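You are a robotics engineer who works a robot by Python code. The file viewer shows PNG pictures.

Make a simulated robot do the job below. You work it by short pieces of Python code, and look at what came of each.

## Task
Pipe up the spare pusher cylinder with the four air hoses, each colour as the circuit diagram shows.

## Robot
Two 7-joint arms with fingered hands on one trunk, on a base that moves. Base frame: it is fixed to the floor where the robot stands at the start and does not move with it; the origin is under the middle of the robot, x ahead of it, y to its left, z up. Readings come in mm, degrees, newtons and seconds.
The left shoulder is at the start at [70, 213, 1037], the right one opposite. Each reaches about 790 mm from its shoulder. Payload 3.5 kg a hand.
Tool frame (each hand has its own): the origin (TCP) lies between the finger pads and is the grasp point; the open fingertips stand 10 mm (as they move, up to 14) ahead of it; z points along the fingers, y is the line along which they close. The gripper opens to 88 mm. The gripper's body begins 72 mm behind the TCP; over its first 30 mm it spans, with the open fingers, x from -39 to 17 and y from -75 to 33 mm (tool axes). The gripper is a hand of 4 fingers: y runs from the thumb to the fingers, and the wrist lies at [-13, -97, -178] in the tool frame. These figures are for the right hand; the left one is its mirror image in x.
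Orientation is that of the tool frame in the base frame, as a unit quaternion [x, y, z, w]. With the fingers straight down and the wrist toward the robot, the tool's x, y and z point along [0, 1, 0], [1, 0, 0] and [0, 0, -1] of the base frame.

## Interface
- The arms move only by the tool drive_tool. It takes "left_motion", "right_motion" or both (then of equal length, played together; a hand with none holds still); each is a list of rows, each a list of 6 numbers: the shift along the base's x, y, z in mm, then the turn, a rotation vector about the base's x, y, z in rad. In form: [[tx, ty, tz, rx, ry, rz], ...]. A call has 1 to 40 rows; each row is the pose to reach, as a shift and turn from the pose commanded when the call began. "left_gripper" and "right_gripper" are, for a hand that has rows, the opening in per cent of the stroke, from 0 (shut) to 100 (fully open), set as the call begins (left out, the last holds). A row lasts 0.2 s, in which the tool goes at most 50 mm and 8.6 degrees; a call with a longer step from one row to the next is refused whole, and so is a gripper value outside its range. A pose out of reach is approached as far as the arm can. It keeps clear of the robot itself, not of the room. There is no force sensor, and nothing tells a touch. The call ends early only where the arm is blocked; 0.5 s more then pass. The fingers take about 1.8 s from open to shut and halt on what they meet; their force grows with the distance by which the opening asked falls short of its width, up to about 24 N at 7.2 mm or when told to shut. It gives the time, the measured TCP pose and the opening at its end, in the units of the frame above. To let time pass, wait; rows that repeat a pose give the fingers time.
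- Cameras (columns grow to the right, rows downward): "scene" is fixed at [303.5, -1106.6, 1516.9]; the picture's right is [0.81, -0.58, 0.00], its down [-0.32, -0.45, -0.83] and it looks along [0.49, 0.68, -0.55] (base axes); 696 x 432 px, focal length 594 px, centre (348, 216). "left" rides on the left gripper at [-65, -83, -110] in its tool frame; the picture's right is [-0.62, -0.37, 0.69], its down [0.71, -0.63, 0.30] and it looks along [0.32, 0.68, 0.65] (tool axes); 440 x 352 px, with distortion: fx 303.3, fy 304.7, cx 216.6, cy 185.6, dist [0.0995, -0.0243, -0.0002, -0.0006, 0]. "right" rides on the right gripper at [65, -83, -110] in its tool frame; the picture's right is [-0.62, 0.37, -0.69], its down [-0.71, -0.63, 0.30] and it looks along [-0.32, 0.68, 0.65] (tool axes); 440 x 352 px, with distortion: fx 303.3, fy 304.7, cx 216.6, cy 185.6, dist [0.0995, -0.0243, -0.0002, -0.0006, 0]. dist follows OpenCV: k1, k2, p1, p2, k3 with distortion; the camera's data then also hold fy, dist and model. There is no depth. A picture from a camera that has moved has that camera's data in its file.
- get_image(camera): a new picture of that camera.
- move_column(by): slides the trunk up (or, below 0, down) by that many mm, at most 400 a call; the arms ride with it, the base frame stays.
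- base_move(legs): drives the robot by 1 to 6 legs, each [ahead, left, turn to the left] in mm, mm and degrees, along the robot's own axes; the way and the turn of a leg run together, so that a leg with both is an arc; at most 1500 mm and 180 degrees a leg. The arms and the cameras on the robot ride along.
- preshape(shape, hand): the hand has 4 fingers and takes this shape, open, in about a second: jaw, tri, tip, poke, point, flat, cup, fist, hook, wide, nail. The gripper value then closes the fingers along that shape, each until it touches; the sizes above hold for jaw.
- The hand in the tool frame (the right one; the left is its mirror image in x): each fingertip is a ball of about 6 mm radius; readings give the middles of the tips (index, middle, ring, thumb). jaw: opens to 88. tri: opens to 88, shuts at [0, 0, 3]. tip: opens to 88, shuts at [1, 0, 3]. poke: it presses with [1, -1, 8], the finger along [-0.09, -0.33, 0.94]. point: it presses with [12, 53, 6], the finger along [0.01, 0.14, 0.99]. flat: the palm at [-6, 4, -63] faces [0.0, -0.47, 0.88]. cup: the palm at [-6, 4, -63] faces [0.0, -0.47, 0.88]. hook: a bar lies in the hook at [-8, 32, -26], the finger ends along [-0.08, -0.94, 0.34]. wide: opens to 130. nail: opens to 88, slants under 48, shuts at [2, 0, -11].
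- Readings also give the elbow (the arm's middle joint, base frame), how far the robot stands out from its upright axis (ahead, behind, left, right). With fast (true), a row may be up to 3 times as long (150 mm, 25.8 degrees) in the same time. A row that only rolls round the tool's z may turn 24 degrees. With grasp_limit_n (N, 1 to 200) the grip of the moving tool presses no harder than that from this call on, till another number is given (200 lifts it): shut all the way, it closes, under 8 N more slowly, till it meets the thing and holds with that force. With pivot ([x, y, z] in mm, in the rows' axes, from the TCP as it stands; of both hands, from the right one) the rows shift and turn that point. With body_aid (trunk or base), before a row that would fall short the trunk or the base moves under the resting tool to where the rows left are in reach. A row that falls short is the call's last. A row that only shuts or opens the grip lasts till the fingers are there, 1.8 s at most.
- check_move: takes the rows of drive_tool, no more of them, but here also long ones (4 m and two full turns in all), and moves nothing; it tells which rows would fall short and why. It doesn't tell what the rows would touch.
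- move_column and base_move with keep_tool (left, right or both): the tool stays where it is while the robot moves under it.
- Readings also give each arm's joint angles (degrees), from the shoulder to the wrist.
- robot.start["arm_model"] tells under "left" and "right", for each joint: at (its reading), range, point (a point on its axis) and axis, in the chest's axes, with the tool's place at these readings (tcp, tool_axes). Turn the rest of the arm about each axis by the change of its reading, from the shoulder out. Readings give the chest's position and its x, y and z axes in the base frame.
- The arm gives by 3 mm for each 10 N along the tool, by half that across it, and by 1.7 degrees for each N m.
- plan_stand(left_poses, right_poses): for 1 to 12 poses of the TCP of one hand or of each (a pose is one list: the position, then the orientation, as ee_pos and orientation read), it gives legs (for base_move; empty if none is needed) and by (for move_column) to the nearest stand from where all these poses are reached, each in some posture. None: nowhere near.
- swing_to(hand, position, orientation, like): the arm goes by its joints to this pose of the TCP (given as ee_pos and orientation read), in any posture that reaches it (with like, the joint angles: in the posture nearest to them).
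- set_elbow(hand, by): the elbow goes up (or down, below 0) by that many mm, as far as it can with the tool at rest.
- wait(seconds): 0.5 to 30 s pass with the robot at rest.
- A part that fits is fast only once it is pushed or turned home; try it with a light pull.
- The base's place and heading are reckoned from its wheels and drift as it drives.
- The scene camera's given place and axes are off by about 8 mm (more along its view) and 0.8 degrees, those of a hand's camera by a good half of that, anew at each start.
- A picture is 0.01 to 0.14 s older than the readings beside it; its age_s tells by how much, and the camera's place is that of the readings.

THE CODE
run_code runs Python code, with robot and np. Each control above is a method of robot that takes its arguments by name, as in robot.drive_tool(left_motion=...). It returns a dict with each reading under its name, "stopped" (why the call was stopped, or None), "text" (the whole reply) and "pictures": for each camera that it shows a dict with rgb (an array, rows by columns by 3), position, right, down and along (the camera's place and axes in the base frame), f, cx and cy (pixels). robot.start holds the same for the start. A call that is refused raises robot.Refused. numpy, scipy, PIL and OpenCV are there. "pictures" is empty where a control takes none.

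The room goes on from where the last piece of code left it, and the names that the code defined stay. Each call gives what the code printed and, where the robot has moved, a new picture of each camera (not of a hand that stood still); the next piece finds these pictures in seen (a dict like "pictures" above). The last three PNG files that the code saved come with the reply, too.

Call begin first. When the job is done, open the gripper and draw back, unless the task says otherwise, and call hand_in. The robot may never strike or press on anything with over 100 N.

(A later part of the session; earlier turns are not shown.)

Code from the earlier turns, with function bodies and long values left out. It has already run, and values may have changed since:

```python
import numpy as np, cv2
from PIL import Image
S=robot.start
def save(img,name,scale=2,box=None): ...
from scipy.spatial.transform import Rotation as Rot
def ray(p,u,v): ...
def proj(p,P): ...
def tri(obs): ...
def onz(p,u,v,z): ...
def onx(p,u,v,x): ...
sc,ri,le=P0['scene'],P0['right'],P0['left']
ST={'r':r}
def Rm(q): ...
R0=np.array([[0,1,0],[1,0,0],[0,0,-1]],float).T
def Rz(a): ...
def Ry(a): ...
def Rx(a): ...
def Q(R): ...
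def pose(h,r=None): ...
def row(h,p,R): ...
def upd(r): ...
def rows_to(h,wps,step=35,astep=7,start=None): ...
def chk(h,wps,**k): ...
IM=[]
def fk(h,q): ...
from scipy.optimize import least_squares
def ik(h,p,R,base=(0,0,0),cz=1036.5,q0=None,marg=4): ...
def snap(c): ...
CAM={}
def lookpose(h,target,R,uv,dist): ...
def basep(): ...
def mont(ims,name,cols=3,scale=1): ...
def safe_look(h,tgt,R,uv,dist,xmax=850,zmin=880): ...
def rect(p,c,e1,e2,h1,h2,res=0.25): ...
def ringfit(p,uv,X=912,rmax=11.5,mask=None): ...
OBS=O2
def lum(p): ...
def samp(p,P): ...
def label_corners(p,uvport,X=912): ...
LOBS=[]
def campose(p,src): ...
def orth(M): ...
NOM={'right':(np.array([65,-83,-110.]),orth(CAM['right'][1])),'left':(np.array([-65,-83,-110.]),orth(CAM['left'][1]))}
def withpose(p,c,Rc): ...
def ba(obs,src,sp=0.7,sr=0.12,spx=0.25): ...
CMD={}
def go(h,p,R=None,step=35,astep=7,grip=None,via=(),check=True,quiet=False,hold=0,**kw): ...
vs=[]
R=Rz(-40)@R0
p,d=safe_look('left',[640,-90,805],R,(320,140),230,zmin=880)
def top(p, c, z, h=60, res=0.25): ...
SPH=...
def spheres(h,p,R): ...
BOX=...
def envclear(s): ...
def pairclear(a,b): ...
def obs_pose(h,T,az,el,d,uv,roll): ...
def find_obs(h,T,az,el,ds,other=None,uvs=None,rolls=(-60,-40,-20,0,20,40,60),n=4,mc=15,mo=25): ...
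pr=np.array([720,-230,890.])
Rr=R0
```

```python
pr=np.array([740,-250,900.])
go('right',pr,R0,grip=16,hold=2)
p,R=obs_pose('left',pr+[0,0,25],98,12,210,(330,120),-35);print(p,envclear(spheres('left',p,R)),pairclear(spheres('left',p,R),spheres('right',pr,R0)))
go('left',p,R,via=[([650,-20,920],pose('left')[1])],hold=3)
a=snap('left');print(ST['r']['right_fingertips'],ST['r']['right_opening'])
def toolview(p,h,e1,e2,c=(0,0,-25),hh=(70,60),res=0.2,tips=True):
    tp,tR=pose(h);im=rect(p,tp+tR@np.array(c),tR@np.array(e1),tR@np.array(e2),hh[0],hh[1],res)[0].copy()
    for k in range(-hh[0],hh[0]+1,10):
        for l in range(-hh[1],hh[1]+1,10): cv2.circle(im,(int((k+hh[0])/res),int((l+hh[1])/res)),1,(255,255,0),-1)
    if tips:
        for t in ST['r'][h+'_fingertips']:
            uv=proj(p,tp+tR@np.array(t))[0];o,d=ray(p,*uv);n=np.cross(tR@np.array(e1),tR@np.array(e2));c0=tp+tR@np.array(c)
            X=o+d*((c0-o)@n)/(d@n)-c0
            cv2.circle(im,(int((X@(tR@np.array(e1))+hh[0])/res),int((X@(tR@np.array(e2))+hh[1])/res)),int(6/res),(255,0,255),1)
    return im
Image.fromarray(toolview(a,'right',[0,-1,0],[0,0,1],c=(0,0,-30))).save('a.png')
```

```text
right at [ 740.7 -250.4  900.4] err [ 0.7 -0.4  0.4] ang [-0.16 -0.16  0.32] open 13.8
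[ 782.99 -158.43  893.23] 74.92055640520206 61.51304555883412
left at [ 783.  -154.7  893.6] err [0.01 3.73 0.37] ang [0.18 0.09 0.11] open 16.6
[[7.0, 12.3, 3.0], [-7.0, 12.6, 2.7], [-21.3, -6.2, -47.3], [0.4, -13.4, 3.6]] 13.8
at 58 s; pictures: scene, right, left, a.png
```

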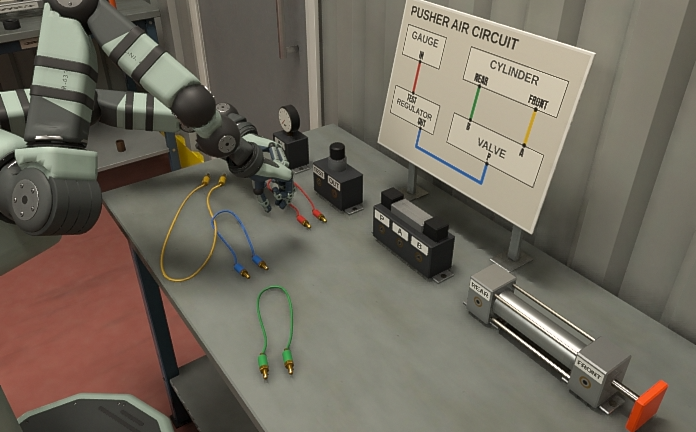

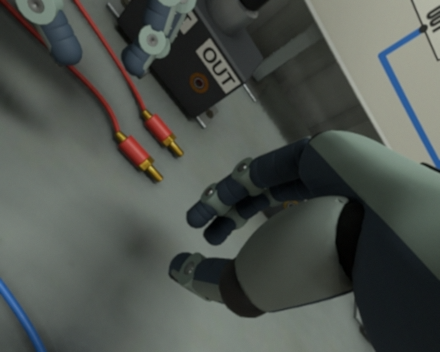

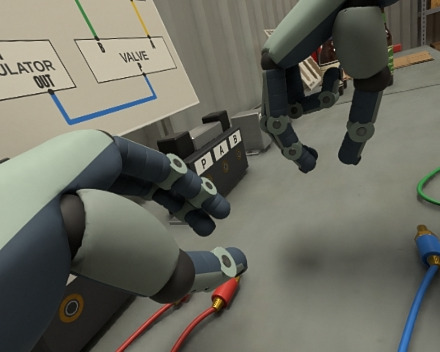

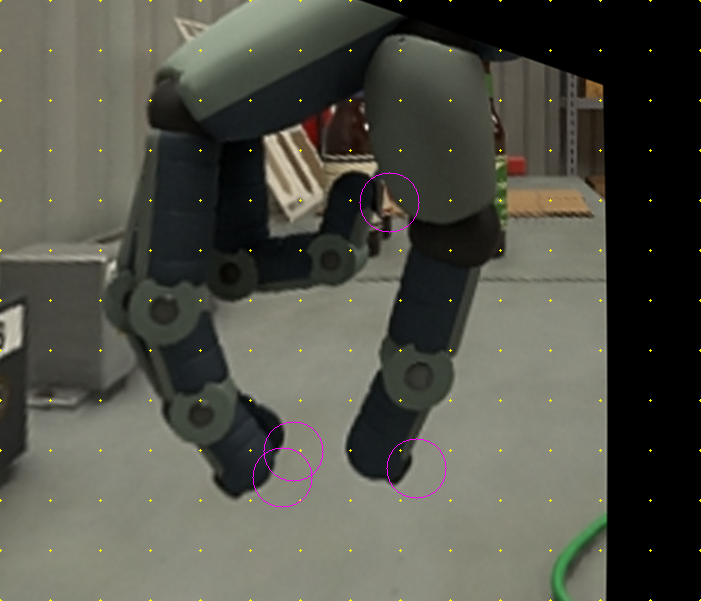

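```python
def nomcam(p,h,m=np.zeros(6)):
    c,Rc=NOM[h];return withpose(p,c+Rc@m[:3],Rc@Rot.from_rotvec(m[3:],degrees=True).as_matrix())
def tipov(p,h,tips,box,sc=5,m=np.zeros(6)):
    q=nomcam(p,h,m);im=cv2.resize((255*(p['rgb'][box[1]:box[3],box[0]:box[2]]/255.)**0.6).astype(np.uint8),None,fx=sc,fy=sc,interpolation=cv2.INTER_CUBIC)
    for t in tips:
        uv=proj(q,t)[0];d=np.linalg.norm(np.array(t)-q['position'])
        cv2.circle(im,tuple(int(round(x)) for x in (uv-box[:2]+0.5)*sc),int(6/d*303.3*sc),(255,0,255),1)
    return im
b=snap('right')
ims=[tipov(ri,'right',S['right_fingertips'],np.array([160,140,300,280])),tipov(b,'right',ST['r']['right_fingertips'],np.array([140,175,280,315])),
     tipov(le,'left',S['left_fingertips'],np.array([130,130,270,270])),tipov(a,'left',ST['r']['left_fingertips'],np.array([150,160,290,300]))]
mont(ims,'a.png',2)
print(NOM)
for h in('left','right'):
    cs=np.array([np.r_[p['tR'].T@(p['position']-p['tp']),Rot.from_matrix(NOM[h][1].T@p['tR'].T@orth(np.array([p['right'],p['down'],p['along']]).T)).as_rotvec(degrees=True)] for p in IM if p['cam']==h]);print(h,cs.mean(0),cs.std(0))
```

```text
{'right': (array([  65.,  -83., -110.]), array([[-0.62, -0.71, -0.33],
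       [ 0.37, -0.63,  0.68],
       [-0.69,  0.3 ,  0.66]])), 'left': (array([ -65.,  -83., -110.]), array([[-0.62,  0.72,  0.32],
       [-0.37, -0.63,  0.68],
       [ 0.69,  0.3 ,  0.65]]))}
left [ -65.92  -82.38 -109.39    0.1     0.16   -0.11] [1.29 0.52 0.39 0.03 0.02 0.06]
right [  66.68  -82.78 -109.5     0.18    0.15   -0.08] [0.58 0.88 0.79 0.09 0.11 0.09]
at 58 s; pictures: a.png
```

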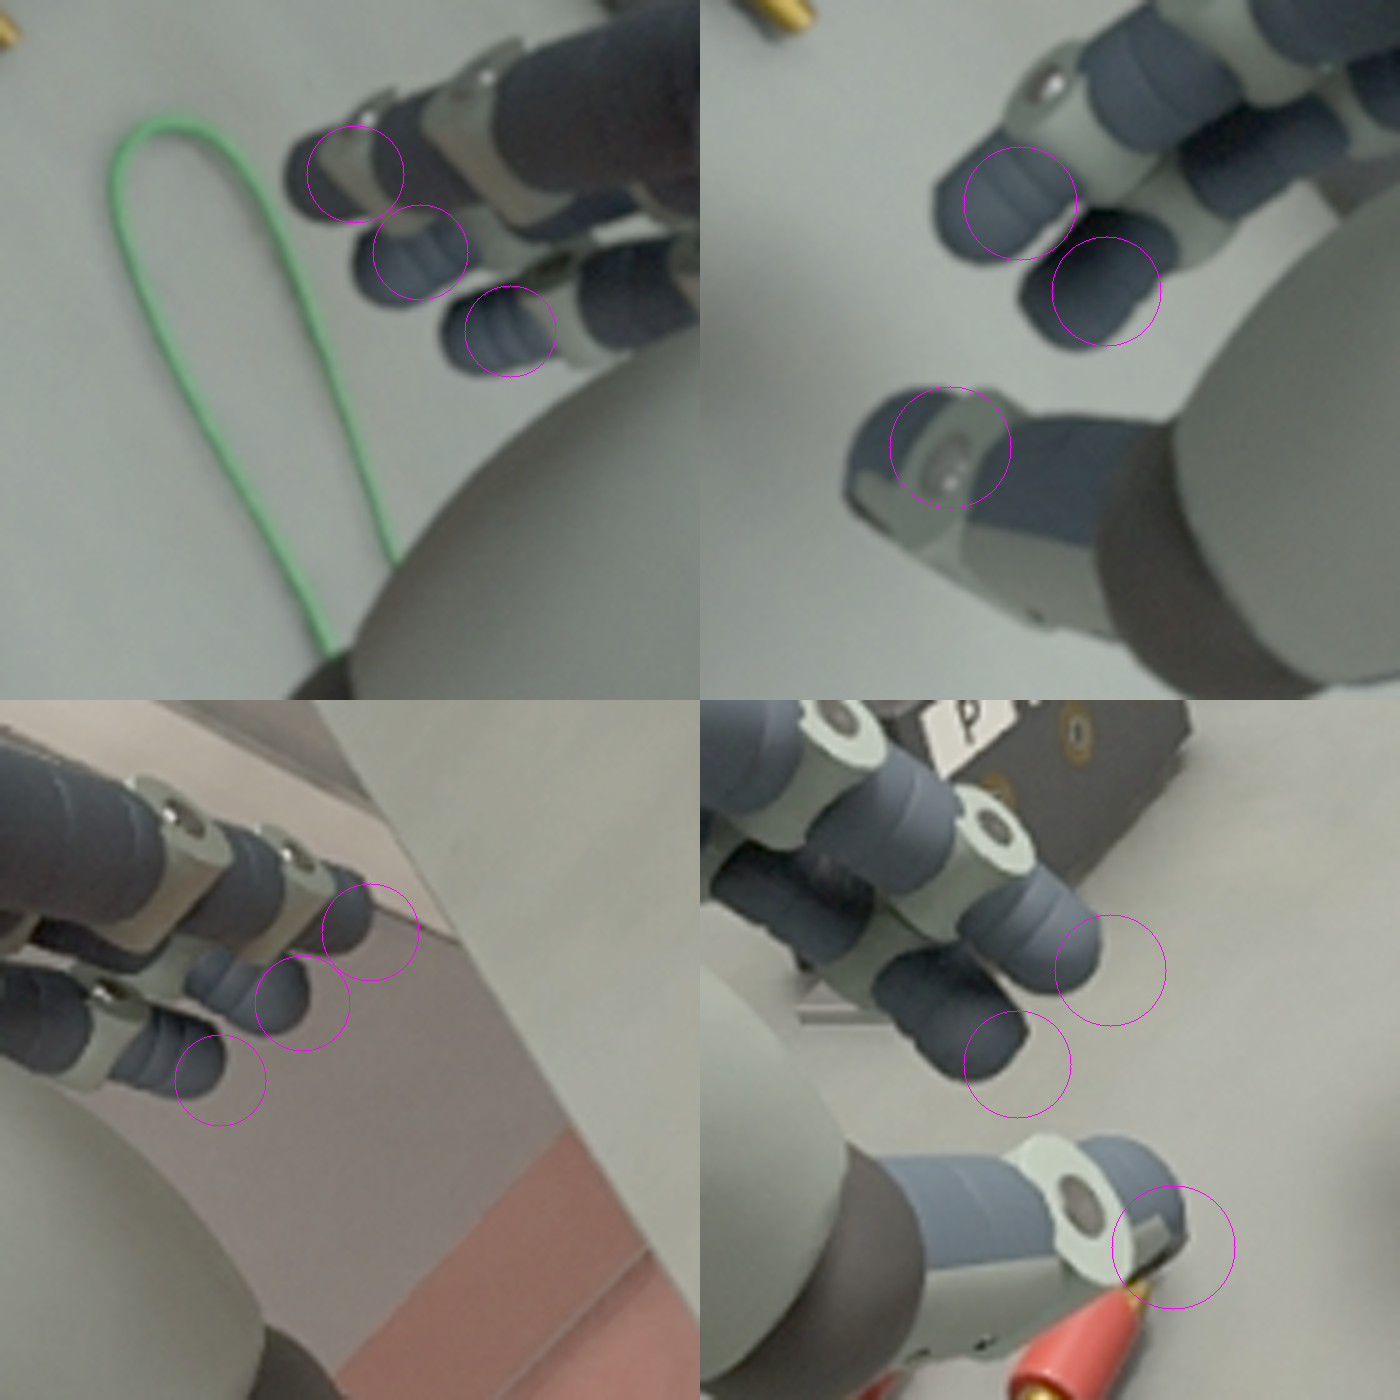

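```python
TIPS=[('right',S['right_fingertips'][0],(225.3,174.9)),('right',S['right_fingertips'][1],(238.9,192.1)),('right',S['right_fingertips'][2],(256.1,206.3)),
('right',b['r']['right_fingertips'][0],(197.3,217.1)),('right',b['r']['right_fingertips'][1],(214.5,234.5)),('right',b['r']['right_fingertips'][3],(179.5,263.3)),
('left',S['left_fingertips'][0],(194.9,171.3)),('left',S['left_fingertips'][1],(182.7,187.7)),('left',S['left_fingertips'][2],(166.3,200.9)),
('left',a['r']['left_fingertips'][0],(219.3,208.1)),('left',a['r']['left_fingertips'][1],(204.5,225.7)),('left',a['r']['left_fingertips'][3],(235.5,258.1))]
def snap(c):
    r=robot.get_image(camera=c);p=r['pictures'][c];p['cam']=c
    if c!='scene': p['tp'],p['tR']=pose(c)
    p['cmd']=dict(CMD);p['stand']=STAND[0]
    p['base']=ST['r'].get('robot x, y, heading');p['id']=len(IM);p['r']={k:v for k,v in ST['r'].items() if k not in('pictures','text')};IM.append(p);return p
STAND=[0]
for p in IM:p['stand']=0
go('right',[700,-450,960],Rz(20)@R0)
lv=[]
for T,az,el,d,uv,ro in [([912,-170,845],150,20,230,(330,120),0),([912,-170,845],125,30,250,(340,110),50),([912,-170,845],175,35,240,(220,70),20),([912,-170,845],160,45,220,(370,230),-20),([912,31,845],170,30,230,(330,130),-20),([912,31,845],130,30,260,(300,90),50),([912,-50,845],185,30,330,(280,120),30)]:
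    p,R=obs_pose('left',T,az,el,d,uv,ro);s=spheres('left',p,R);q,e,pts=ik('left',p,R,basep(),q0=ST['r']['left_joint angles'])
    print(p,round(envclear(s)),round(e,1),q.round(),pts[3:,2].min().round())
    lv.append((p,R,envclear(s)>15 and e<1))
```

```text
right at [ 701.6 -447.4  958.1] err [ 1.6  2.6 -1.9] ang [-0.28  0.2   0.36] open 13.8
[867.89 -59.96 870.25] 42 0.0 [105.  -8.  56.  70.   5.  16. -50.] 952.0
[916.26 -72.69 949.55] 39 6.3 [ 102.  -19.   66.   32.   10.  -30. -115.] 1041.0
[814.8  -86.25 886.99] 58 46.2 [101. -19.  94.  57.  67.  19. -66.] 1016.0
[ 899.19 -106.41  926.88] 28 4.2 [ 94. -19.  94.  43.  34.  12. -73.] 1019.0
[829.14 111.87 868.65] 53 0.0 [114.  12.  52.  90.  18.  21. -21.] 964.0
[904.25 143.63 943.78] 49 0.0 [113.  -2.  29.  45. -23. -32. -90.] 1047.0
[750.    -2.65 954.8 ] 139 0.0 [146. -19.  57.  93.  45.   1. -22.] 1070.0
at 60 s; pictures: scene, right
```

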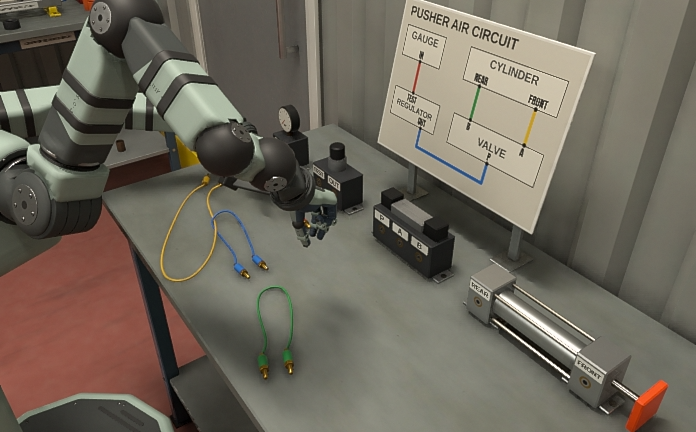

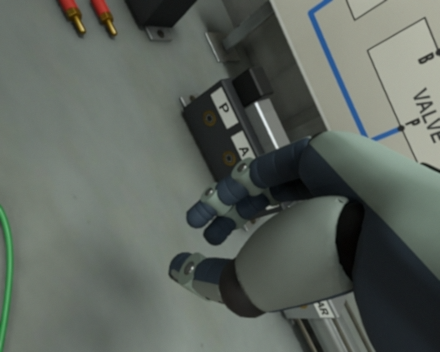

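```python
def pathclear(h,wps):
    st=CMD.get(h) or pose(h);rows=rows_to(h,wps,15,5,start=st);m=1e9;mo=1e9
    o='left' if h=='right' else 'right';so=spheres(o,*pose(o))
    for rw in rows:
        s=spheres(h,st[0]+rw[:3],Rot.from_rotvec(rw[3:]).as_matrix()@st[1]);m=min(m,envclear(s));mo=min(mo,pairclear(s,so))
    return m,mo
def gos(h,p,R,via=(),mc=12,mo=15,**k):
    m,o=pathclear(h,list(via)+[(p,R)])
    if m<mc or o<mo: print('path not clear',m,o);raise RuntimeError('clear')
    return go(h,p,R,via=via,**k)
L=[lv[0],lv[6],lv[4],lv[5]]
for T,az,el,d,uv,ro in [([912,31,845],160,45,230,(370,230),-10),([912,31,845],175,35,240,(200,70),20),([912,-140,845],140,35,270,(350,130),30)]:
    p,R=obs_pose('left',T,az,el,d,uv,ro);s=spheres('left',p,R);q,e,pts=ik('left',p,R,basep(),q0=ST['r']['left_joint angles']);print(p,round(envclear(s)),round(e,1));L.append((p,R,envclear(s)>15 and e<1))
lims=[]
for p,R,ok in L:
    if not ok: continue
    try:
        gos('left',p,R,hold=3);lims.append(snap('left'))
    except RuntimeError: pass
mont([v['rgb'] for v in lims],'a.png',3,1);print([v['id'] for v in lims])
```

```text
[896.28  88.47 940.39] 22 0.0
[810.78 113.43 882.14] 61 0.0
[884.48 -30.03 953.51] 36 0.0
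left at [866.3 -56.4 868.6] err [-1.59  3.56 -1.65] ang [-0.16  0.22 -0.14] open 16.6
left at [751.9  -1.2 952.7] err [ 1.9   1.45 -2.1 ] ang [ 0.01 -0.07  0.01] open 16.6
left at [829.4 113.9 868.3] err [ 0.26  2.03 -0.35] ang [-0.01 -0.04 -0.03] open 16.6
left at [906.4 147.3 943.7] err [ 2.15  3.67 -0.08] ang [0.15 0.17 0.16] open 16.6
left at [897.6  91.4 939.7] err [ 1.32  2.93 -0.69] ang [-0.03 -0.06 -0.01] open 16.6
left at [811.3 116.5 881.4] err [ 0.52  3.07 -0.74] ang [-0.12 -0.11  0.06] open 16.6
left at [884.2 -27.9 954.2] err [-0.28  2.13  0.69] ang [ 0.2   0.08 -0.04] open 16.6
[14, 15, 16, 17, 18, 19, 20]
at 76 s; pictures: scene, left, a.png
```

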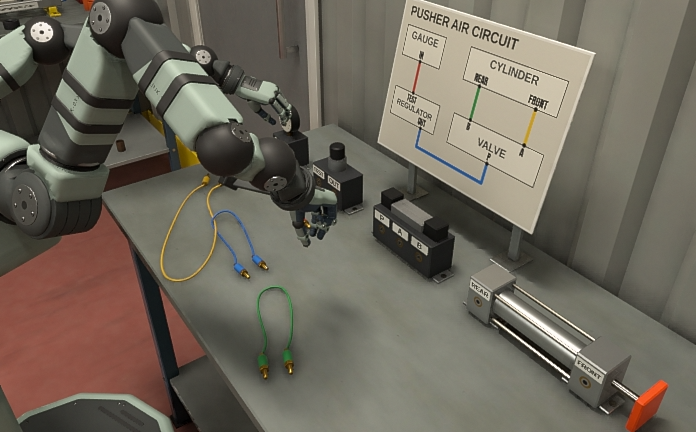

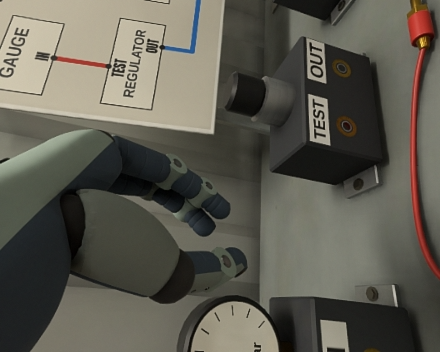

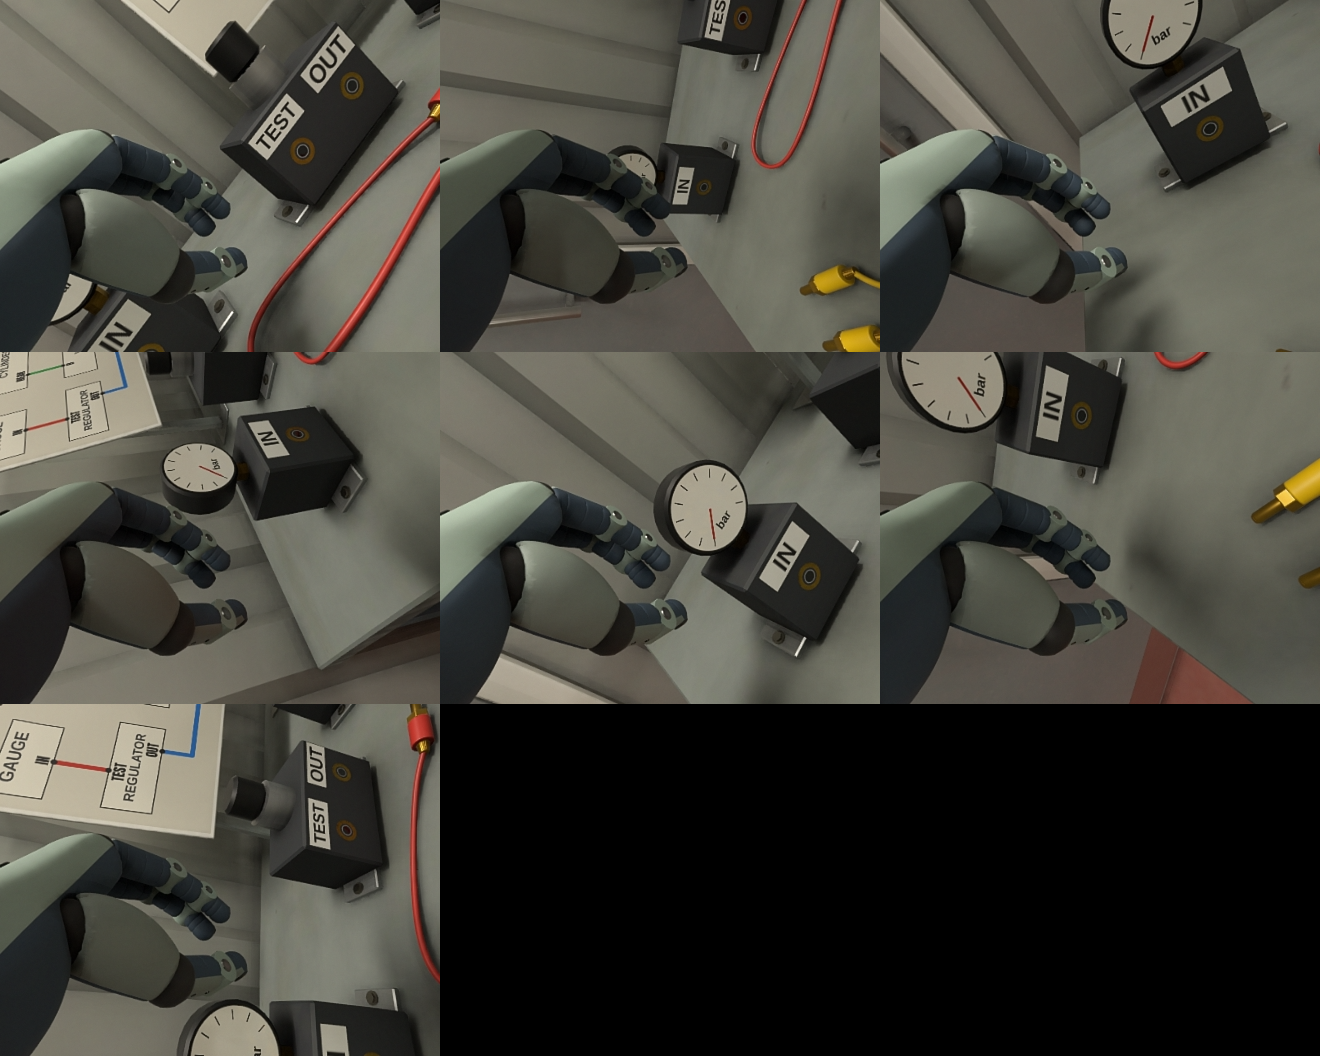

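```python
def addobs(i,d,X=912):
    for n,uv in d.items():
        u,x,e=ringfit(IM[i],uv,X);OBS.append((i,n,u));lc=label_corners(IM[i],u,X)
        for k,v in lc.items(): LOBS.append((i,n+str(k),v))
        print(i,n,u,x,round(e,1),len(lc))
for i,d in {14:dict(TEST=(302,151),OUT=(351,85)),15:dict(IN=(264,186),TEST=(303,17)),16:dict(IN=(329,128)),17:dict(IN=(297,81)),18:dict(IN=(369,223)),19:dict(IN=(201,63)),20:dict(TEST=(346,126),OUT=(341,68)),11:dict(TEST=(121,108.5),OUT=(133.5,68)),13:dict(OUT=(199,82))}.items(): addobs(i,d)
GIV={}
def updgiv():
  for h in('left','right'):
    cs=np.array([np.r_[p['tR'].T@(p['position']-p['tp']),Rot.from_matrix(NOM[h][1].T@p['tR'].T@orth(np.array([p['right'],p['down'],p['along']]).T)).as_rotvec()] for p in IM if p['cam']==h]);m=cs.mean(0)
    GIV[h]=(m[:3],NOM[h][1]@Rot.from_rotvec(m[3:]).as_matrix())
updgiv();print(GIV['left'][0],GIV['right'][0])
def toolpose(p,w=0.5):
    c,Rc=GIV[p['cam']];R1=orth(np.array([p['right'],p['down'],p['along']]).T)@Rc.T;p1=p['position']-R1@c
    return w*p1+(1-w)*p['tp'],orth(w*R1+(1-w)*p['tR'])
def fastproj(c,Rc,P):
    X=(P-c)@Rc;x=X[:,0]/X[:,2];y=X[:,1]/X[:,2];r2=x*x+y*y;k=1+0.0995*r2-0.0243*r2*r2;p1,p2=-0.0002,-0.0006
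    return np.stack([303.3*(x*k+2*p1*x*y+p2*(r2+2*x*x))+216.6,304.7*(y*k+p1*(r2+2*y*y)+2*p2*x*y)+185.6],1)
def rv(x): return Rot.from_rotvec(x,degrees=True).as_matrix()
def ba2(obs,w=0.5,sp=0.6,sr=0.08,spx=0.2,stip=1.0):
    names=sorted({n for i,n,u in obs if sum(m==n for _,m,_ in obs)>=2});obs=[o for o in obs if o[1] in names]
    ids=sorted({i for i,_,_ in obs});L0=np.array([tri([(IM[i],*u) for i,m,u in obs if m==n])[0] for n in names])
    tp={i:toolpose(IM[i],w) for i in ids}
    oo={i:([names.index(n) for j,n,u in obs if j==i],np.array([u for j,n,u in obs if j==i])) for i in ids}
    def unpack(x): return x[:12].reshape(2,6),x[12:12+6*len(ids)].reshape(-1,6),x[12+6*len(ids):].reshape(-1,3)
    def mounts(m): return {h:(GIV[h][0]+m[k,:3],GIV[h][1]@rv(m[k,3:])) for k,h in enumerate(('left','right'))}
    def f(x):
        m,d,L=unpack(x);M=mounts(m);out=[m[:,:3].ravel()/3.5,m[:,3:].ravel()/0.4];Rd=rv(d[:,3:])
        for k,i in enumerate(ids):
            p,R=tp[i];p=p+d[k,:3];R=Rd[k]@R;c,Rc=M[IM[i]['cam']]
            out.append(((fastproj(p+R@c,R@Rc,L[oo[i][0]])-oo[i][1])/spx).ravel())
        out+=[d[:,:3].ravel()/sp,d[:,3:].ravel()/sr]
        for h in M:
            out.append(((fastproj(*M[h],np.array([t for g,t,u in TIPS if g==h]))-np.array([u for g,t,u in TIPS if g==h]))/stip).ravel())
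        return np.concatenate(out)
    s=least_squares(f,np.r_[np.zeros(12+6*len(ids)),L0.ravel()],loss='soft_l1',f_scale=2,max_nfev=30)
    m,d,L=unpack(s.x);cov=np.linalg.inv(s.jac.T@s.jac)
    return dict(m=m,M=mounts(m),d=dict(zip(ids,d)),L=dict(zip(names,L)),cost=s.cost,sd=np.sqrt(np.diag(cov))[:12],tipres=s.fun[-2*len(TIPS):])
for w in(0,0.5,1):
    B=ba2(OBS+LOBS,w);print('w',w,'cost',B['cost']);print(B['m'],B['sd']);print(np.array(list(B['d'].values())).std(0));print({k:v for k,v in B['L'].items() if '(' not in k})
print(B['tipres'])
```

```text
14 TEST [302.26 150.58] [ 0.33 -0.03] 4.4 2
14 OUT [351.71  85.29] [0.21 0.53] 4.0 2
15 IN [263.51 186.81] [-0.99 -0.36] 3.4 2
15 TEST [302.37  17.54] [-0.51 -0.51] 4.0 1
16 IN [329.37 128.4 ] [0.08 0.4 ] 3.8 2
17 IN [297.13  81.56] [-0.69 -0.2 ] 5.2 3
18 IN [369.18 223.86] [-0.38  0.47] 3.6 2
19 IN [201.3   63.33] [-0.15  0.35] 3.4 2
20 TEST [346.15 125.79] [0.24 0.14] 4.5 2
20 OUT [341.22  67.74] [0.37 0.23] 4.0 1
11 TEST [121.02 108.18] [ 0.44 -0.1 ] 4.2 4
11 OUT [133.56  67.88] [0.23 0.04] 4.6 4
13 OUT [198.55  82.6 ] [0.11 0.84] 2.4 4
[ -65.97  -83.09 -109.71] [  66.68  -82.78 -109.5 ]
w 0 cost 101.55923258057243
[[-2.88 -7.78 -2.48 -0.34  0.29  0.21]
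 [-1.96  1.43 -1.97 -0.22  0.08  0.04]] [0.63 0.53 0.63 0.15 0.13 0.1  0.58 0.63 0.63 0.16 0.13 0.1 ]
[0.78 1.17 0.93 0.02 0.02 0.04]
{'A': array([ 912.51, -417.72,  835.9 ]), 'B': array([ 912.52, -473.78,  835.67]), 'IN': array([911.25,  30.26, 841.34]), 'OUT': array([ 909.28, -199.01,  841.6 ]), 'P': array([ 912.93, -361.36,  835.74]), 'TEST': array([ 909.44, -139.43,  841.75])}
w 0.5 cost 36.30856494887863
[[-3.43 -8.12 -1.99 -0.32  0.17  0.11]
 [-3.61  2.11 -0.91 -0.09  0.18 -0.07]] [0.6  0.48 0.57 0.14 0.12 0.09 0.49 0.56 0.52 0.15 0.13 0.09]
[0.19 0.25 0.31 0.01 0.01 0.02]
{'A': array([ 911.18, -421.23,  841.04]), 'B': array([ 911.4 , -475.99,  840.7 ]), 'IN': array([912.92,  29.44, 839.92]), 'OUT': array([ 912.14, -201.08,  840.09]), 'P': array([ 911.3 , -366.35,  841.09]), 'TEST': array([ 912.33, -141.01,  840.05])}
w 1 cost 78.39598833209256
[[-3.74 -8.4  -3.02 -0.41  0.24  0.12]
 [-2.48  0.93 -2.05 -0.1   0.11 -0.06]] [0.62 0.52 0.6  0.14 0.13 0.1  0.53 0.59 0.58 0.16 0.13 0.1 ]
[0.48 0.97 0.76 0.02 0.04 0.03]
{'A': array([ 912.88, -417.86,  836.32]), 'B': array([ 912.63, -474.14,  836.34]), 'IN': array([910.94,  30.03, 840.97]), 'OUT': array([ 909.27, -199.65,  841.61]), 'P': array([ 913.29, -361.38,  836.17]), 'TEST': array([ 909.3 , -140.03,  841.71])}
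[ 0.96  1.25  0.51 -1.53  1.3   0.03  2.24 -0.3  -0.24  0.07 -3.19  0.97  0.54  0.83  0.04 -0.66  0.7   0.94  0.8  -0.26  0.91 -0.23  4.16  2.43]
at 76 s; pictures: none, as the robot has not moved
```

```python
import time,inspect
_ls=least_squares
def least_squares(f,x0,**k):
    if k.get('max_nfev')==30: 
        k=dict(k);s=_ls(f,x0,x_scale='jac',max_nfev=15);k['max_nfev']=25;return _ls(f,s.x,x_scale='jac',**k)
    return _ls(f,x0,**k)
for w in(0,1,0.5):
    t=time.time();B=ba2(OBS+LOBS,w);print('w',w,'cost',B['cost'],time.time()-t);print(B['m']);print(np.array(list(B['d'].values())).std(0));print({k:v for k,v in B['L'].items() if '(' not in k})
print(B['tipres']);print({k:v for k,v in B['L'].items() if k.startswith('TEST') or k.startswith('A')})
def cal(p):
    tp,R=toolpose(p)
    if p['id'] in B['d']: d=B['d'][p['id']];tp=tp+d[:3];R=rv(d[3:])@R
    c,Rc=B['M'][p['cam']];return withpose(p,tp+R@c,R@Rc)
mont([top(cal(IM[i]),[845,-215],810) for i in (3,2,4,8,13,11)],'a.png',3)
```

```text
w 0 cost 50.232175540664564 1.5697295665740967
[[-3.05 -7.95 -1.66 -0.28  0.2   0.13]
 [-3.71  2.55 -0.77 -0.14  0.14 -0.07]]
[0.4  0.46 0.62 0.03 0.02 0.02]
{'A': array([ 912.02, -421.12,  840.13]), 'B': array([ 912.44, -475.92,  839.68]), 'IN': array([913.33,  29.43, 839.72]), 'OUT': array([ 912.82, -201.09,  839.61]), 'P': array([ 912.22, -366.05,  840.05]), 'TEST': array([ 913.07, -140.9 ,  839.55])}
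w 1 cost 43.892646189419786 1.6953837871551514
[[-3.75 -8.26 -2.28 -0.35  0.16  0.09]
 [-3.48  1.62 -1.1  -0.04  0.24 -0.08]]
[0.24 0.35 0.56 0.02 0.02 0.02]
{'A': array([ 910.75, -421.11,  841.61]), 'B': array([ 910.69, -475.99,  841.42]), 'IN': array([912.54,  29.44, 840.1 ]), 'OUT': array([ 911.52, -201.07,  840.5 ]), 'P': array([ 910.81, -366.26,  841.76]), 'TEST': array([ 911.62, -141.12,  840.51])}
w 0.5 cost 36.2639502995802 1.4954776763916016
[[-3.43 -8.12 -1.99 -0.32  0.17  0.11]
 [-3.61  2.11 -0.91 -0.09  0.18 -0.07]]
[0.19 0.25 0.31 0.01 0.01 0.02]
{'A': array([ 911.38, -421.09,  840.87]), 'B': array([ 911.58, -475.92,  840.54]), 'IN': array([912.92,  29.44, 839.93]), 'OUT': array([ 912.14, -201.07,  840.09]), 'P': array([ 911.51, -366.14,  840.91]), 'TEST': array([ 912.33, -141.01,  840.05])}
[ 0.55  1.08  0.06 -1.62  0.78  0.01  1.87 -0.35 -0.7   0.13 -3.59  1.22 -0.32  0.11 -0.67 -1.19  0.16  0.58 -0.49 -0.61 -0.15 -0.36  2.55  2.72]
{'A': array([ 911.38, -421.09,  840.87]), 'A(-1, -1)': array([ 911.49, -443.37,  857.29]), 'A(-1, 1)': array([ 911.54, -443.33,  875.94]), 'A(1, -1)': array([ 911.21, -398.98,  857.61]), 'A(1, 1)': array([ 911.18, -398.95,  876.29]), 'TEST': array([ 912.33, -141.01,  840.05]), 'TEST(-1, -1)': array([ 912.23, -163.27,  856.8 ]), 'TEST(-1, 1)': array([ 912.35, -163.28,  875.35]), 'TEST(1, -1)': array([ 912.31, -118.83,  856.85]), 'TEST(1, 1)': array([ 912.38, -118.82,  875.34])}
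at 76 s; pictures: a.png
```

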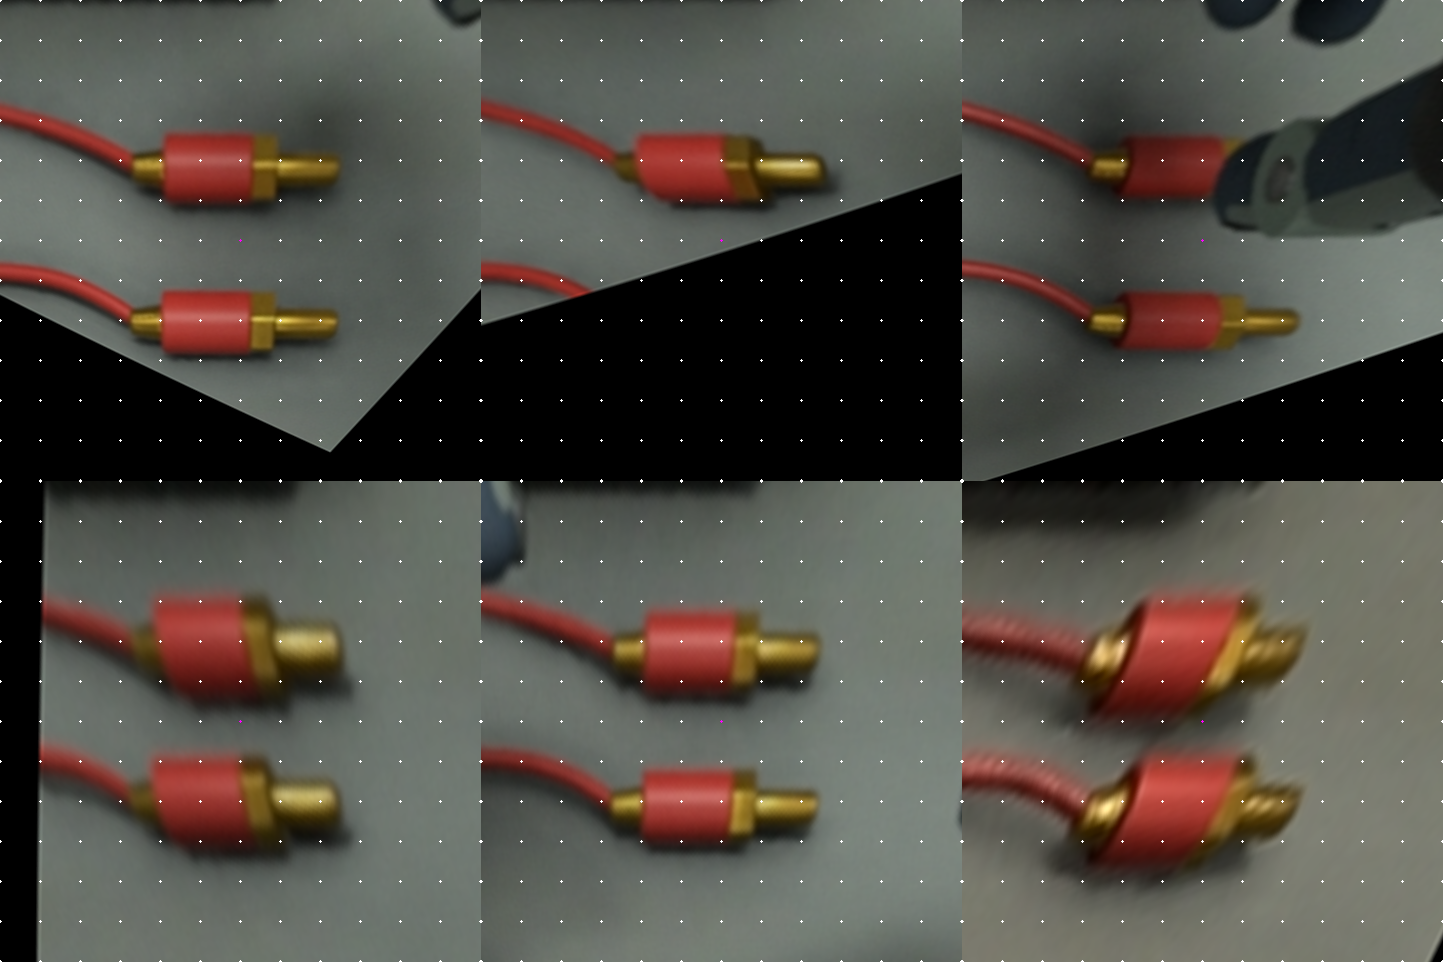

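```python
a=IM[12];ca=cal(a);tp,tR=toolpose(IM[13])
def toolview(q,tp,tR,e1,e2,c=(0,0,-25),hh=(70,60),res=0.2,tips=()):
    im=rect(q,tp+tR@np.array(c),tR@np.array(e1),tR@np.array(e2),hh[0],hh[1],res)[0].copy()
    im=(255*(im/255.)**0.75).astype(np.uint8)
    for k in range(-hh[0],hh[0]+1,10):
        for l in range(-hh[1],hh[1]+1,10): cv2.circle(im,(int((k+hh[0])/res),int((l+hh[1])/res)),1,(255,255,0),-1)
    for t in tips:
        uv=proj(q,tp+tR@np.array(t))[0];o,d=ray(q,*uv);n=np.cross(tR@np.array(e1),tR@np.array(e2));c0=tp+tR@np.array(c)
        X=o+d*((c0-o)@n)/(d@n)-c0
        cv2.circle(im,(int((X@(tR@np.array(e1))+hh[0])/res),int((X@(tR@np.array(e2))+hh[1])/res)),int(6/res),(255,0,255),1)
    return im
Image.fromarray(toolview(ca,tp,tR,[0,-1,0],[0,0,1],c=(-21,0,-30),tips=a['r']['right_fingertips'])).save('a.png')
for tilt in(18,):
  for tgt in ([863,-206,812],[824,-206,812]):
    R=R0@Ry(-tilt);q,e,pts=ik('right',tgt,R,basep());print(q.round(),e,pts[3:,2])
  for y in (29,-141,-201,-366):
    R=Rz(90)@R0@Ry(-tilt);q,e,pts=ik('right',[895,y,843],R,basep());print(y,q.round(),e,pts[3:,2])
```

```text
[128. -19. -31. 108.  -6.   3.  21.] 0.0003094254805071448 [1191.39 1041.7   985.07  943.26]
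[133. -19. -24. 117.  -1.   8.  20.] 0.0004068083038920484 [1212.49 1043.81  985.07  943.26]
29 [118.  -8. -30.  67. -57.  -6. -41.] 0.00037171371506250196 [1153.1  1065.49 1016.08  974.26]
-141 [123.  10. -37.  77. -66. -11. -62.] 0.0003232927885473146 [1173.07 1062.17 1016.08  974.26]
-201 [123.  18. -40.  75. -69. -16. -67.] 0.00036272845241110835 [1169.66 1058.7  1016.07  974.26]
-366 [126.  49. -29.  55. -65. -44. -75.] 0.0013592775352938217 [1125.36 1032.77 1016.07  974.26]
at 76 s; pictures: a.png
```

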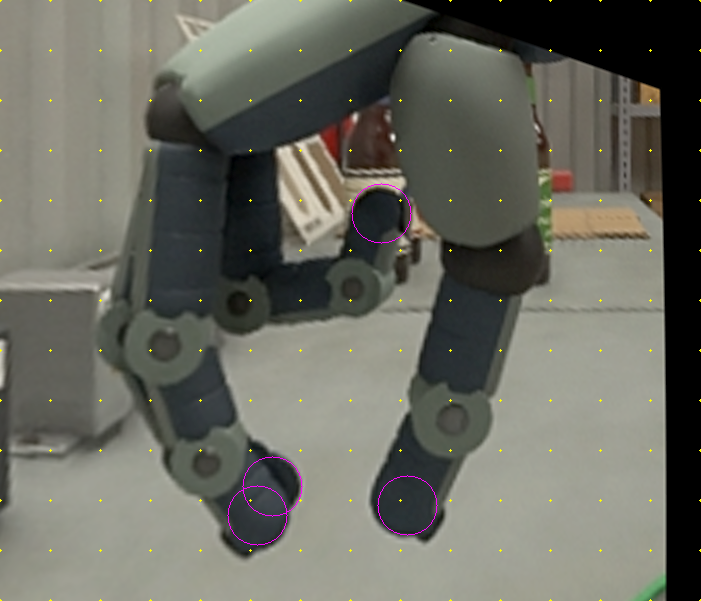

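```python
CMD['right']=(CMD['right'][0]+[0.5,1.4,-0.35],rv([-0.15,0,0.27])@CMD['right'][1])
CMD['left']=(CMD['left'][0]+[0.5,2.5,-0.7],CMD['left'][1])
def graspR(h,ang,tilt=20,roll=6):
    # ang: direction (deg) in which the plug's stem points
    if h=='right': return Rz(ang+90)@R0@Rx(roll)@Ry(-tilt)
    return Rz(ang-90)@R0@Rx(roll)@Ry(tilt)
PC=np.array([0,0,3.])
R=graspR('right',-90);print(R, [R@(np.array(t)-PC) for t in ([7,13,3],[-7,13,3],[0,-13,3])])
# left hand back to an observing spot
o=find_obs('left',[863,-206,815],115,25,(200,230,260,290),spheres('right',[863,-206,815],R))
```

```text
[[-0.04  0.99 -0.1 ]
 [ 0.94  0.   -0.34]
 [-0.34 -0.1  -0.93]] [array([12.68,  6.58, -3.74]), array([13.18, -6.58,  1.02]), array([-12.93,   0.  ,   1.36])]
(260, (350, 90), 40, 37, 30, array([888.69, -77.73, 906.03])) [100. -16.  49.  39. -15. -28. -90.]
(290, (350, 90), 40, 54, 44, array([877.2 , -53.09, 918.7 ])) [105. -10.  48.  49. -17. -25. -89.]
(290, (350, 90), 20, 32, 56, array([879.58, -38.55, 892.61])) [100. -10.  53.  42.  -9. -32. -78.]
(290, (300, 90), 40, 55, 29, array([872.88, -55.92, 907.12])) [108. -13.  45.  48. -14. -28. -93.]
at 76 s; pictures: none, as the robot has not moved
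```

```python
def graspR(h,ang,tilt=20,roll=6):
    if h=='right': return Rz(ang+90)@R0@Rx(-roll)@Ry(-tilt)
    return Rz(ang-90)@R0@Rx(-roll)@Ry(tilt)
Rg=graspR('right',-90);print([Rg@(np.array(t)-PC) for t in ([7,13,3],[-7,13,3],[0,-13,3])])
p,R=obs_pose('left',[863,-206,815],122,24,290,(350,100),25)
gos('left',p,R,hold=1)
G=np.array([863.3,-206.5,812.5])
def at(h,c,R,**k): return go(h,np.array(c)-R@PC,R,**k)
at('right',G+[-20,-60,90],Rg,grip=32)
at('right',G+[0,0,25],Rg,hold=3,step=20)
a=snap('left');b=snap('right');print(ST['r']['right_fingertips'])
def mark(p,P,sc=3,box=None,col=(255,0,255),rad=None,gamma=0.8):
    im=p['rgb'];box=np.array(box if box is not None else [0,0,im.shape[1],im.shape[0]])
    im=cv2.resize((255*(im[box[1]:box[3],box[0]:box[2]]/255.)**gamma).astype(np.uint8),None,fx=sc,fy=sc,interpolation=cv2.INTER_CUBIC)
    for X in P:
        uv=proj(p,X)[0];r=2 if rad is None else int(rad/np.linalg.norm(X-p['position'])*303*sc)
        cv2.circle(im,tuple(int(round(x)) for x in (uv-box[:2]+0.5)*sc),r,col,1)
    return im
def boxat(p,X,h=60):
    u,v=proj(p,X)[0];H,W=p['rgb'].shape[:2];x=int(np.clip(u-h,0,W-2*h));y=int(np.clip(v-h,0,H-2*h));return [x,y,x+2*h,y+2*h]
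def tipsw(h,p=None):
    tp,R=toolpose(p) if p is not None else pose(h);return [tp+R@np.array(t) for t in ST['r'][h+'_fingertips']]
print(np.array(tipsw('right',b)))
mont([mark(cal(a),tipsw('right',b),5,boxat(cal(a),G,70),rad=6),mark(cal(b),[G],5,boxat(cal(b),G,70))],'a.png',2)
```

```text
[array([13.18,  6.58, -1.02]), array([12.68, -6.58,  3.74]), array([-12.93,   0.  ,  -1.36])]
left at [856.5 -44.  899.3] err [-1.16  0.16  0.08] ang [0.07 0.15 0.24] open 16.6
NOT MOVED: right hand would fall short: row 7 (row 7: the arm would meet the robot's body; short by 33.0 mm and 4.0 degrees; another posture of the arm reaches the last pose; with body_aid the robot looks for a place from which the rows are in reach)
right fingertips at the last pose, as now bent (base frame): [[855.0, -260.0, 902.0], [856.0, -273.0, 907.0], [832.0, -269.0, 956.0], [830.0, -267.0, 902.0]]
Traceback (most recent call last):
  File "code25", line 10, in <module>
    at('right',G+[-20,-60,90],Rg,grip=32)
    ~~^^^^^^^^^^^^^^^^^^^^^^^^^^^^^^^^^^^
  File "code25", line 9, in at
    def at(h,c,R,**k): return go(h,np.array(c)-R@PC,R,**k)
                              ~~^^^^^^^^^^^^^^^^^^^^^^^^^^
  File "code13", line 12, in go
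    print('NOT MOVED:',c[:600]);raise RuntimeError('reach')
                                ^^^^^^^^^^^^^^^^^^^^^^^^^^^
RuntimeError: reach
at 78 s; pictures: scene, left
```

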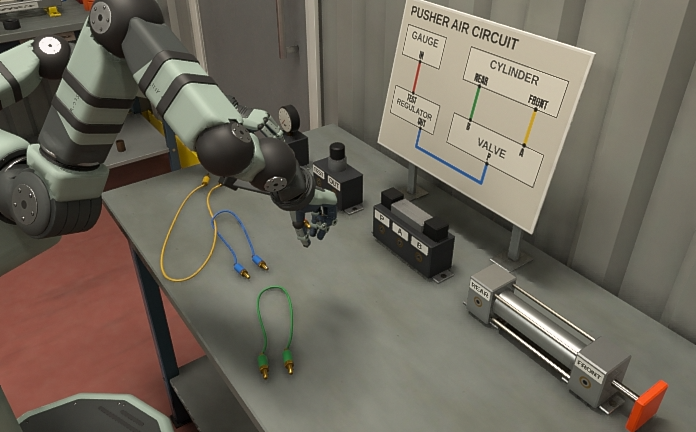

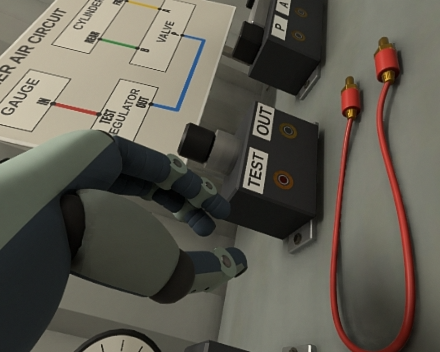

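```python
def mark(p,P,sc=3,box=None,col=(255,0,255),rad=None,gamma=0.8):
    im=p['rgb'];box=np.array(box if box is not None else [0,0,im.shape[1],im.shape[0]])
    im=cv2.resize((255*(im[box[1]:box[3],box[0]:box[2]]/255.)**gamma).astype(np.uint8),None,fx=sc,fy=sc,interpolation=cv2.INTER_CUBIC)
    for X in P:
        uv=proj(p,X)[0];r=2 if rad is None else int(rad/np.linalg.norm(X-p['position'])*303*sc)
        cv2.circle(im,tuple(int(round(x)) for x in (uv-box[:2]+0.5)*sc),r,col,1)
    return im
def boxat(p,X,h=60):
    u,v=proj(p,X)[0];H,W=p['rgb'].shape[:2];x=int(np.clip(u-h,0,W-2*h));y=int(np.clip(v-h,0,H-2*h));return [x,y,x+2*h,y+2*h]
def tipsw(h,p=None):
    tp,R=toolpose(p) if p is not None else pose(h);return [tp+R@np.array(t) for t in ST['r'][h+'_fingertips']]
p,R=obs_pose('left',[863,-206,815],112,22,400,(340,120),30)
gos('left',p,R,hold=1)
print(chk('right',[(G+[-20,-60,90],Rg),(G+[0,0,25],Rg),(G-Rg@PC,Rg)]))
```

```text
left at [838.6  39.2 943.2] err [-0.05  0.22 -1.22] ang [-0.19  0.19 -0.02] open 16.6
right hand would fall short: row 2 (row 2: the arm would meet the robot's body; short by 26.0 mm and 3.0 degrees; another posture of the arm reaches the last pose; with body_aid the robot looks for a place from which the rows are in reach)
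right fingertips at the last pose, as now bent (base frame): [[874.0, -200.0, 813.0], [875.0, -213.0, 818.0], [851.0, -209.0, 868.0], [849.0, -207.0, 813.0]]
at 79 s; pictures: scene, left
```

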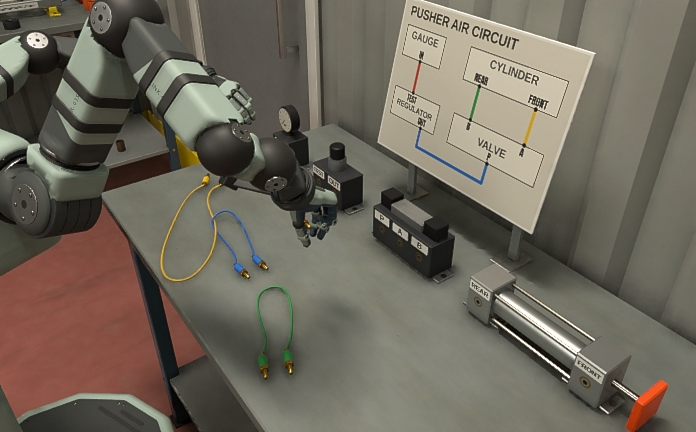

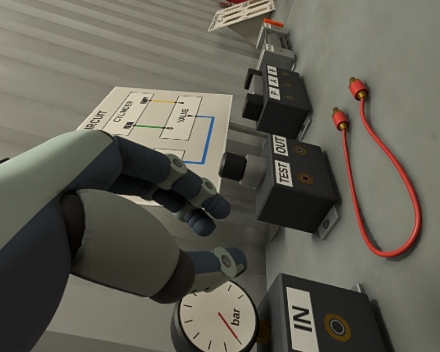

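```python
print(ST['r']['right_joint angles'],ST['r']['right_elbow'])
def chk2(h,wps):
    rows=rows_to(h,wps,35,7,start=CMD[h]);t=robot.check_move(**{h+'_motion':rows[:40]})['text'];return len(rows),t.split('\n')[0][:260]
for via in ([-20,-60,90],[0,-30,50],[-30,-100,60],[0,0,70],[0,-80,50]):
    print(via,chk2('right',[(G+via,Rg),(G+[0,0,25],Rg),(G-Rg@PC,Rg)]))
```

```text
[157.8, 16.4, -89.4, 113.4, -67.3, -21.9, -42.9] [523.6, -305.6, 1293.2]
[-20, -60, 90] (11, "right hand would fall short: row 7 (row 7: the arm would meet the robot's body; short by 31.0 mm and 4.0 degrees; another posture of the arm reaches the last pose; with body_aid the robot looks for a place from which the rows are in reach)")
[0, -30, 50] (12, 'every row is in reach')
[-30, -100, 60] (12, 'every row is in reach')
[0, 0, 70] (12, "right hand would fall short: row 7 (row 7: the arm would meet the robot's body; short by 22.0 mm and 2.0 degrees; another posture of the arm reaches the last pose; with body_aid the robot looks for a place from which the rows are in reach)")
[0, -80, 50] (12, 'every row is in reach')
at 79 s; pictures: scene
```

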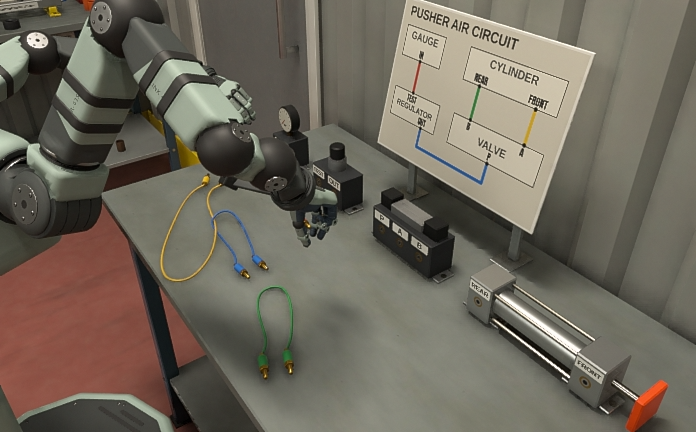

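```python
at('right',G+[0,0,25],Rg,via=[(G+[-30,-100,60],Rg)],hold=3,step=25,grip=32)
a=snap('left');b=snap('right');print(ST['r']['right_fingertips'],ST['r']['right_joint angles'])
print(np.array(tipsw('right',b)))
AX=[np.array([863.3,y,810]) for y in(-188.5,-196,-218,-224,-240)]
mont([mark(cal(a),tipsw('right',b),7,boxat(cal(a),G+[0,0,15],50),rad=6),mark(cal(b),AX,5,boxat(cal(b),G,70))],'a.png',2)
```

```text
right at [ 863.2 -206.5  840.4] err [ 0.19 -1.03  0.1 ] ang [ 0.03 -0.04 -0.17] open 27.7
[[6.7, 20.0, 3.0], [-6.6, 19.3, 2.9], [-21.3, -6.2, -47.3], [0.1, -20.4, 3.2]] [135.8, -15.1, -20.8, 112.6, 7.5, 7.8, 18.2]
[[ 883.22 -200.31  838.12]
 [ 882.02 -212.78  842.66]
 [ 851.21 -209.4   891.91]
 [ 842.81 -206.51  835.96]]
at 83 s; pictures: scene, right, a.png
```

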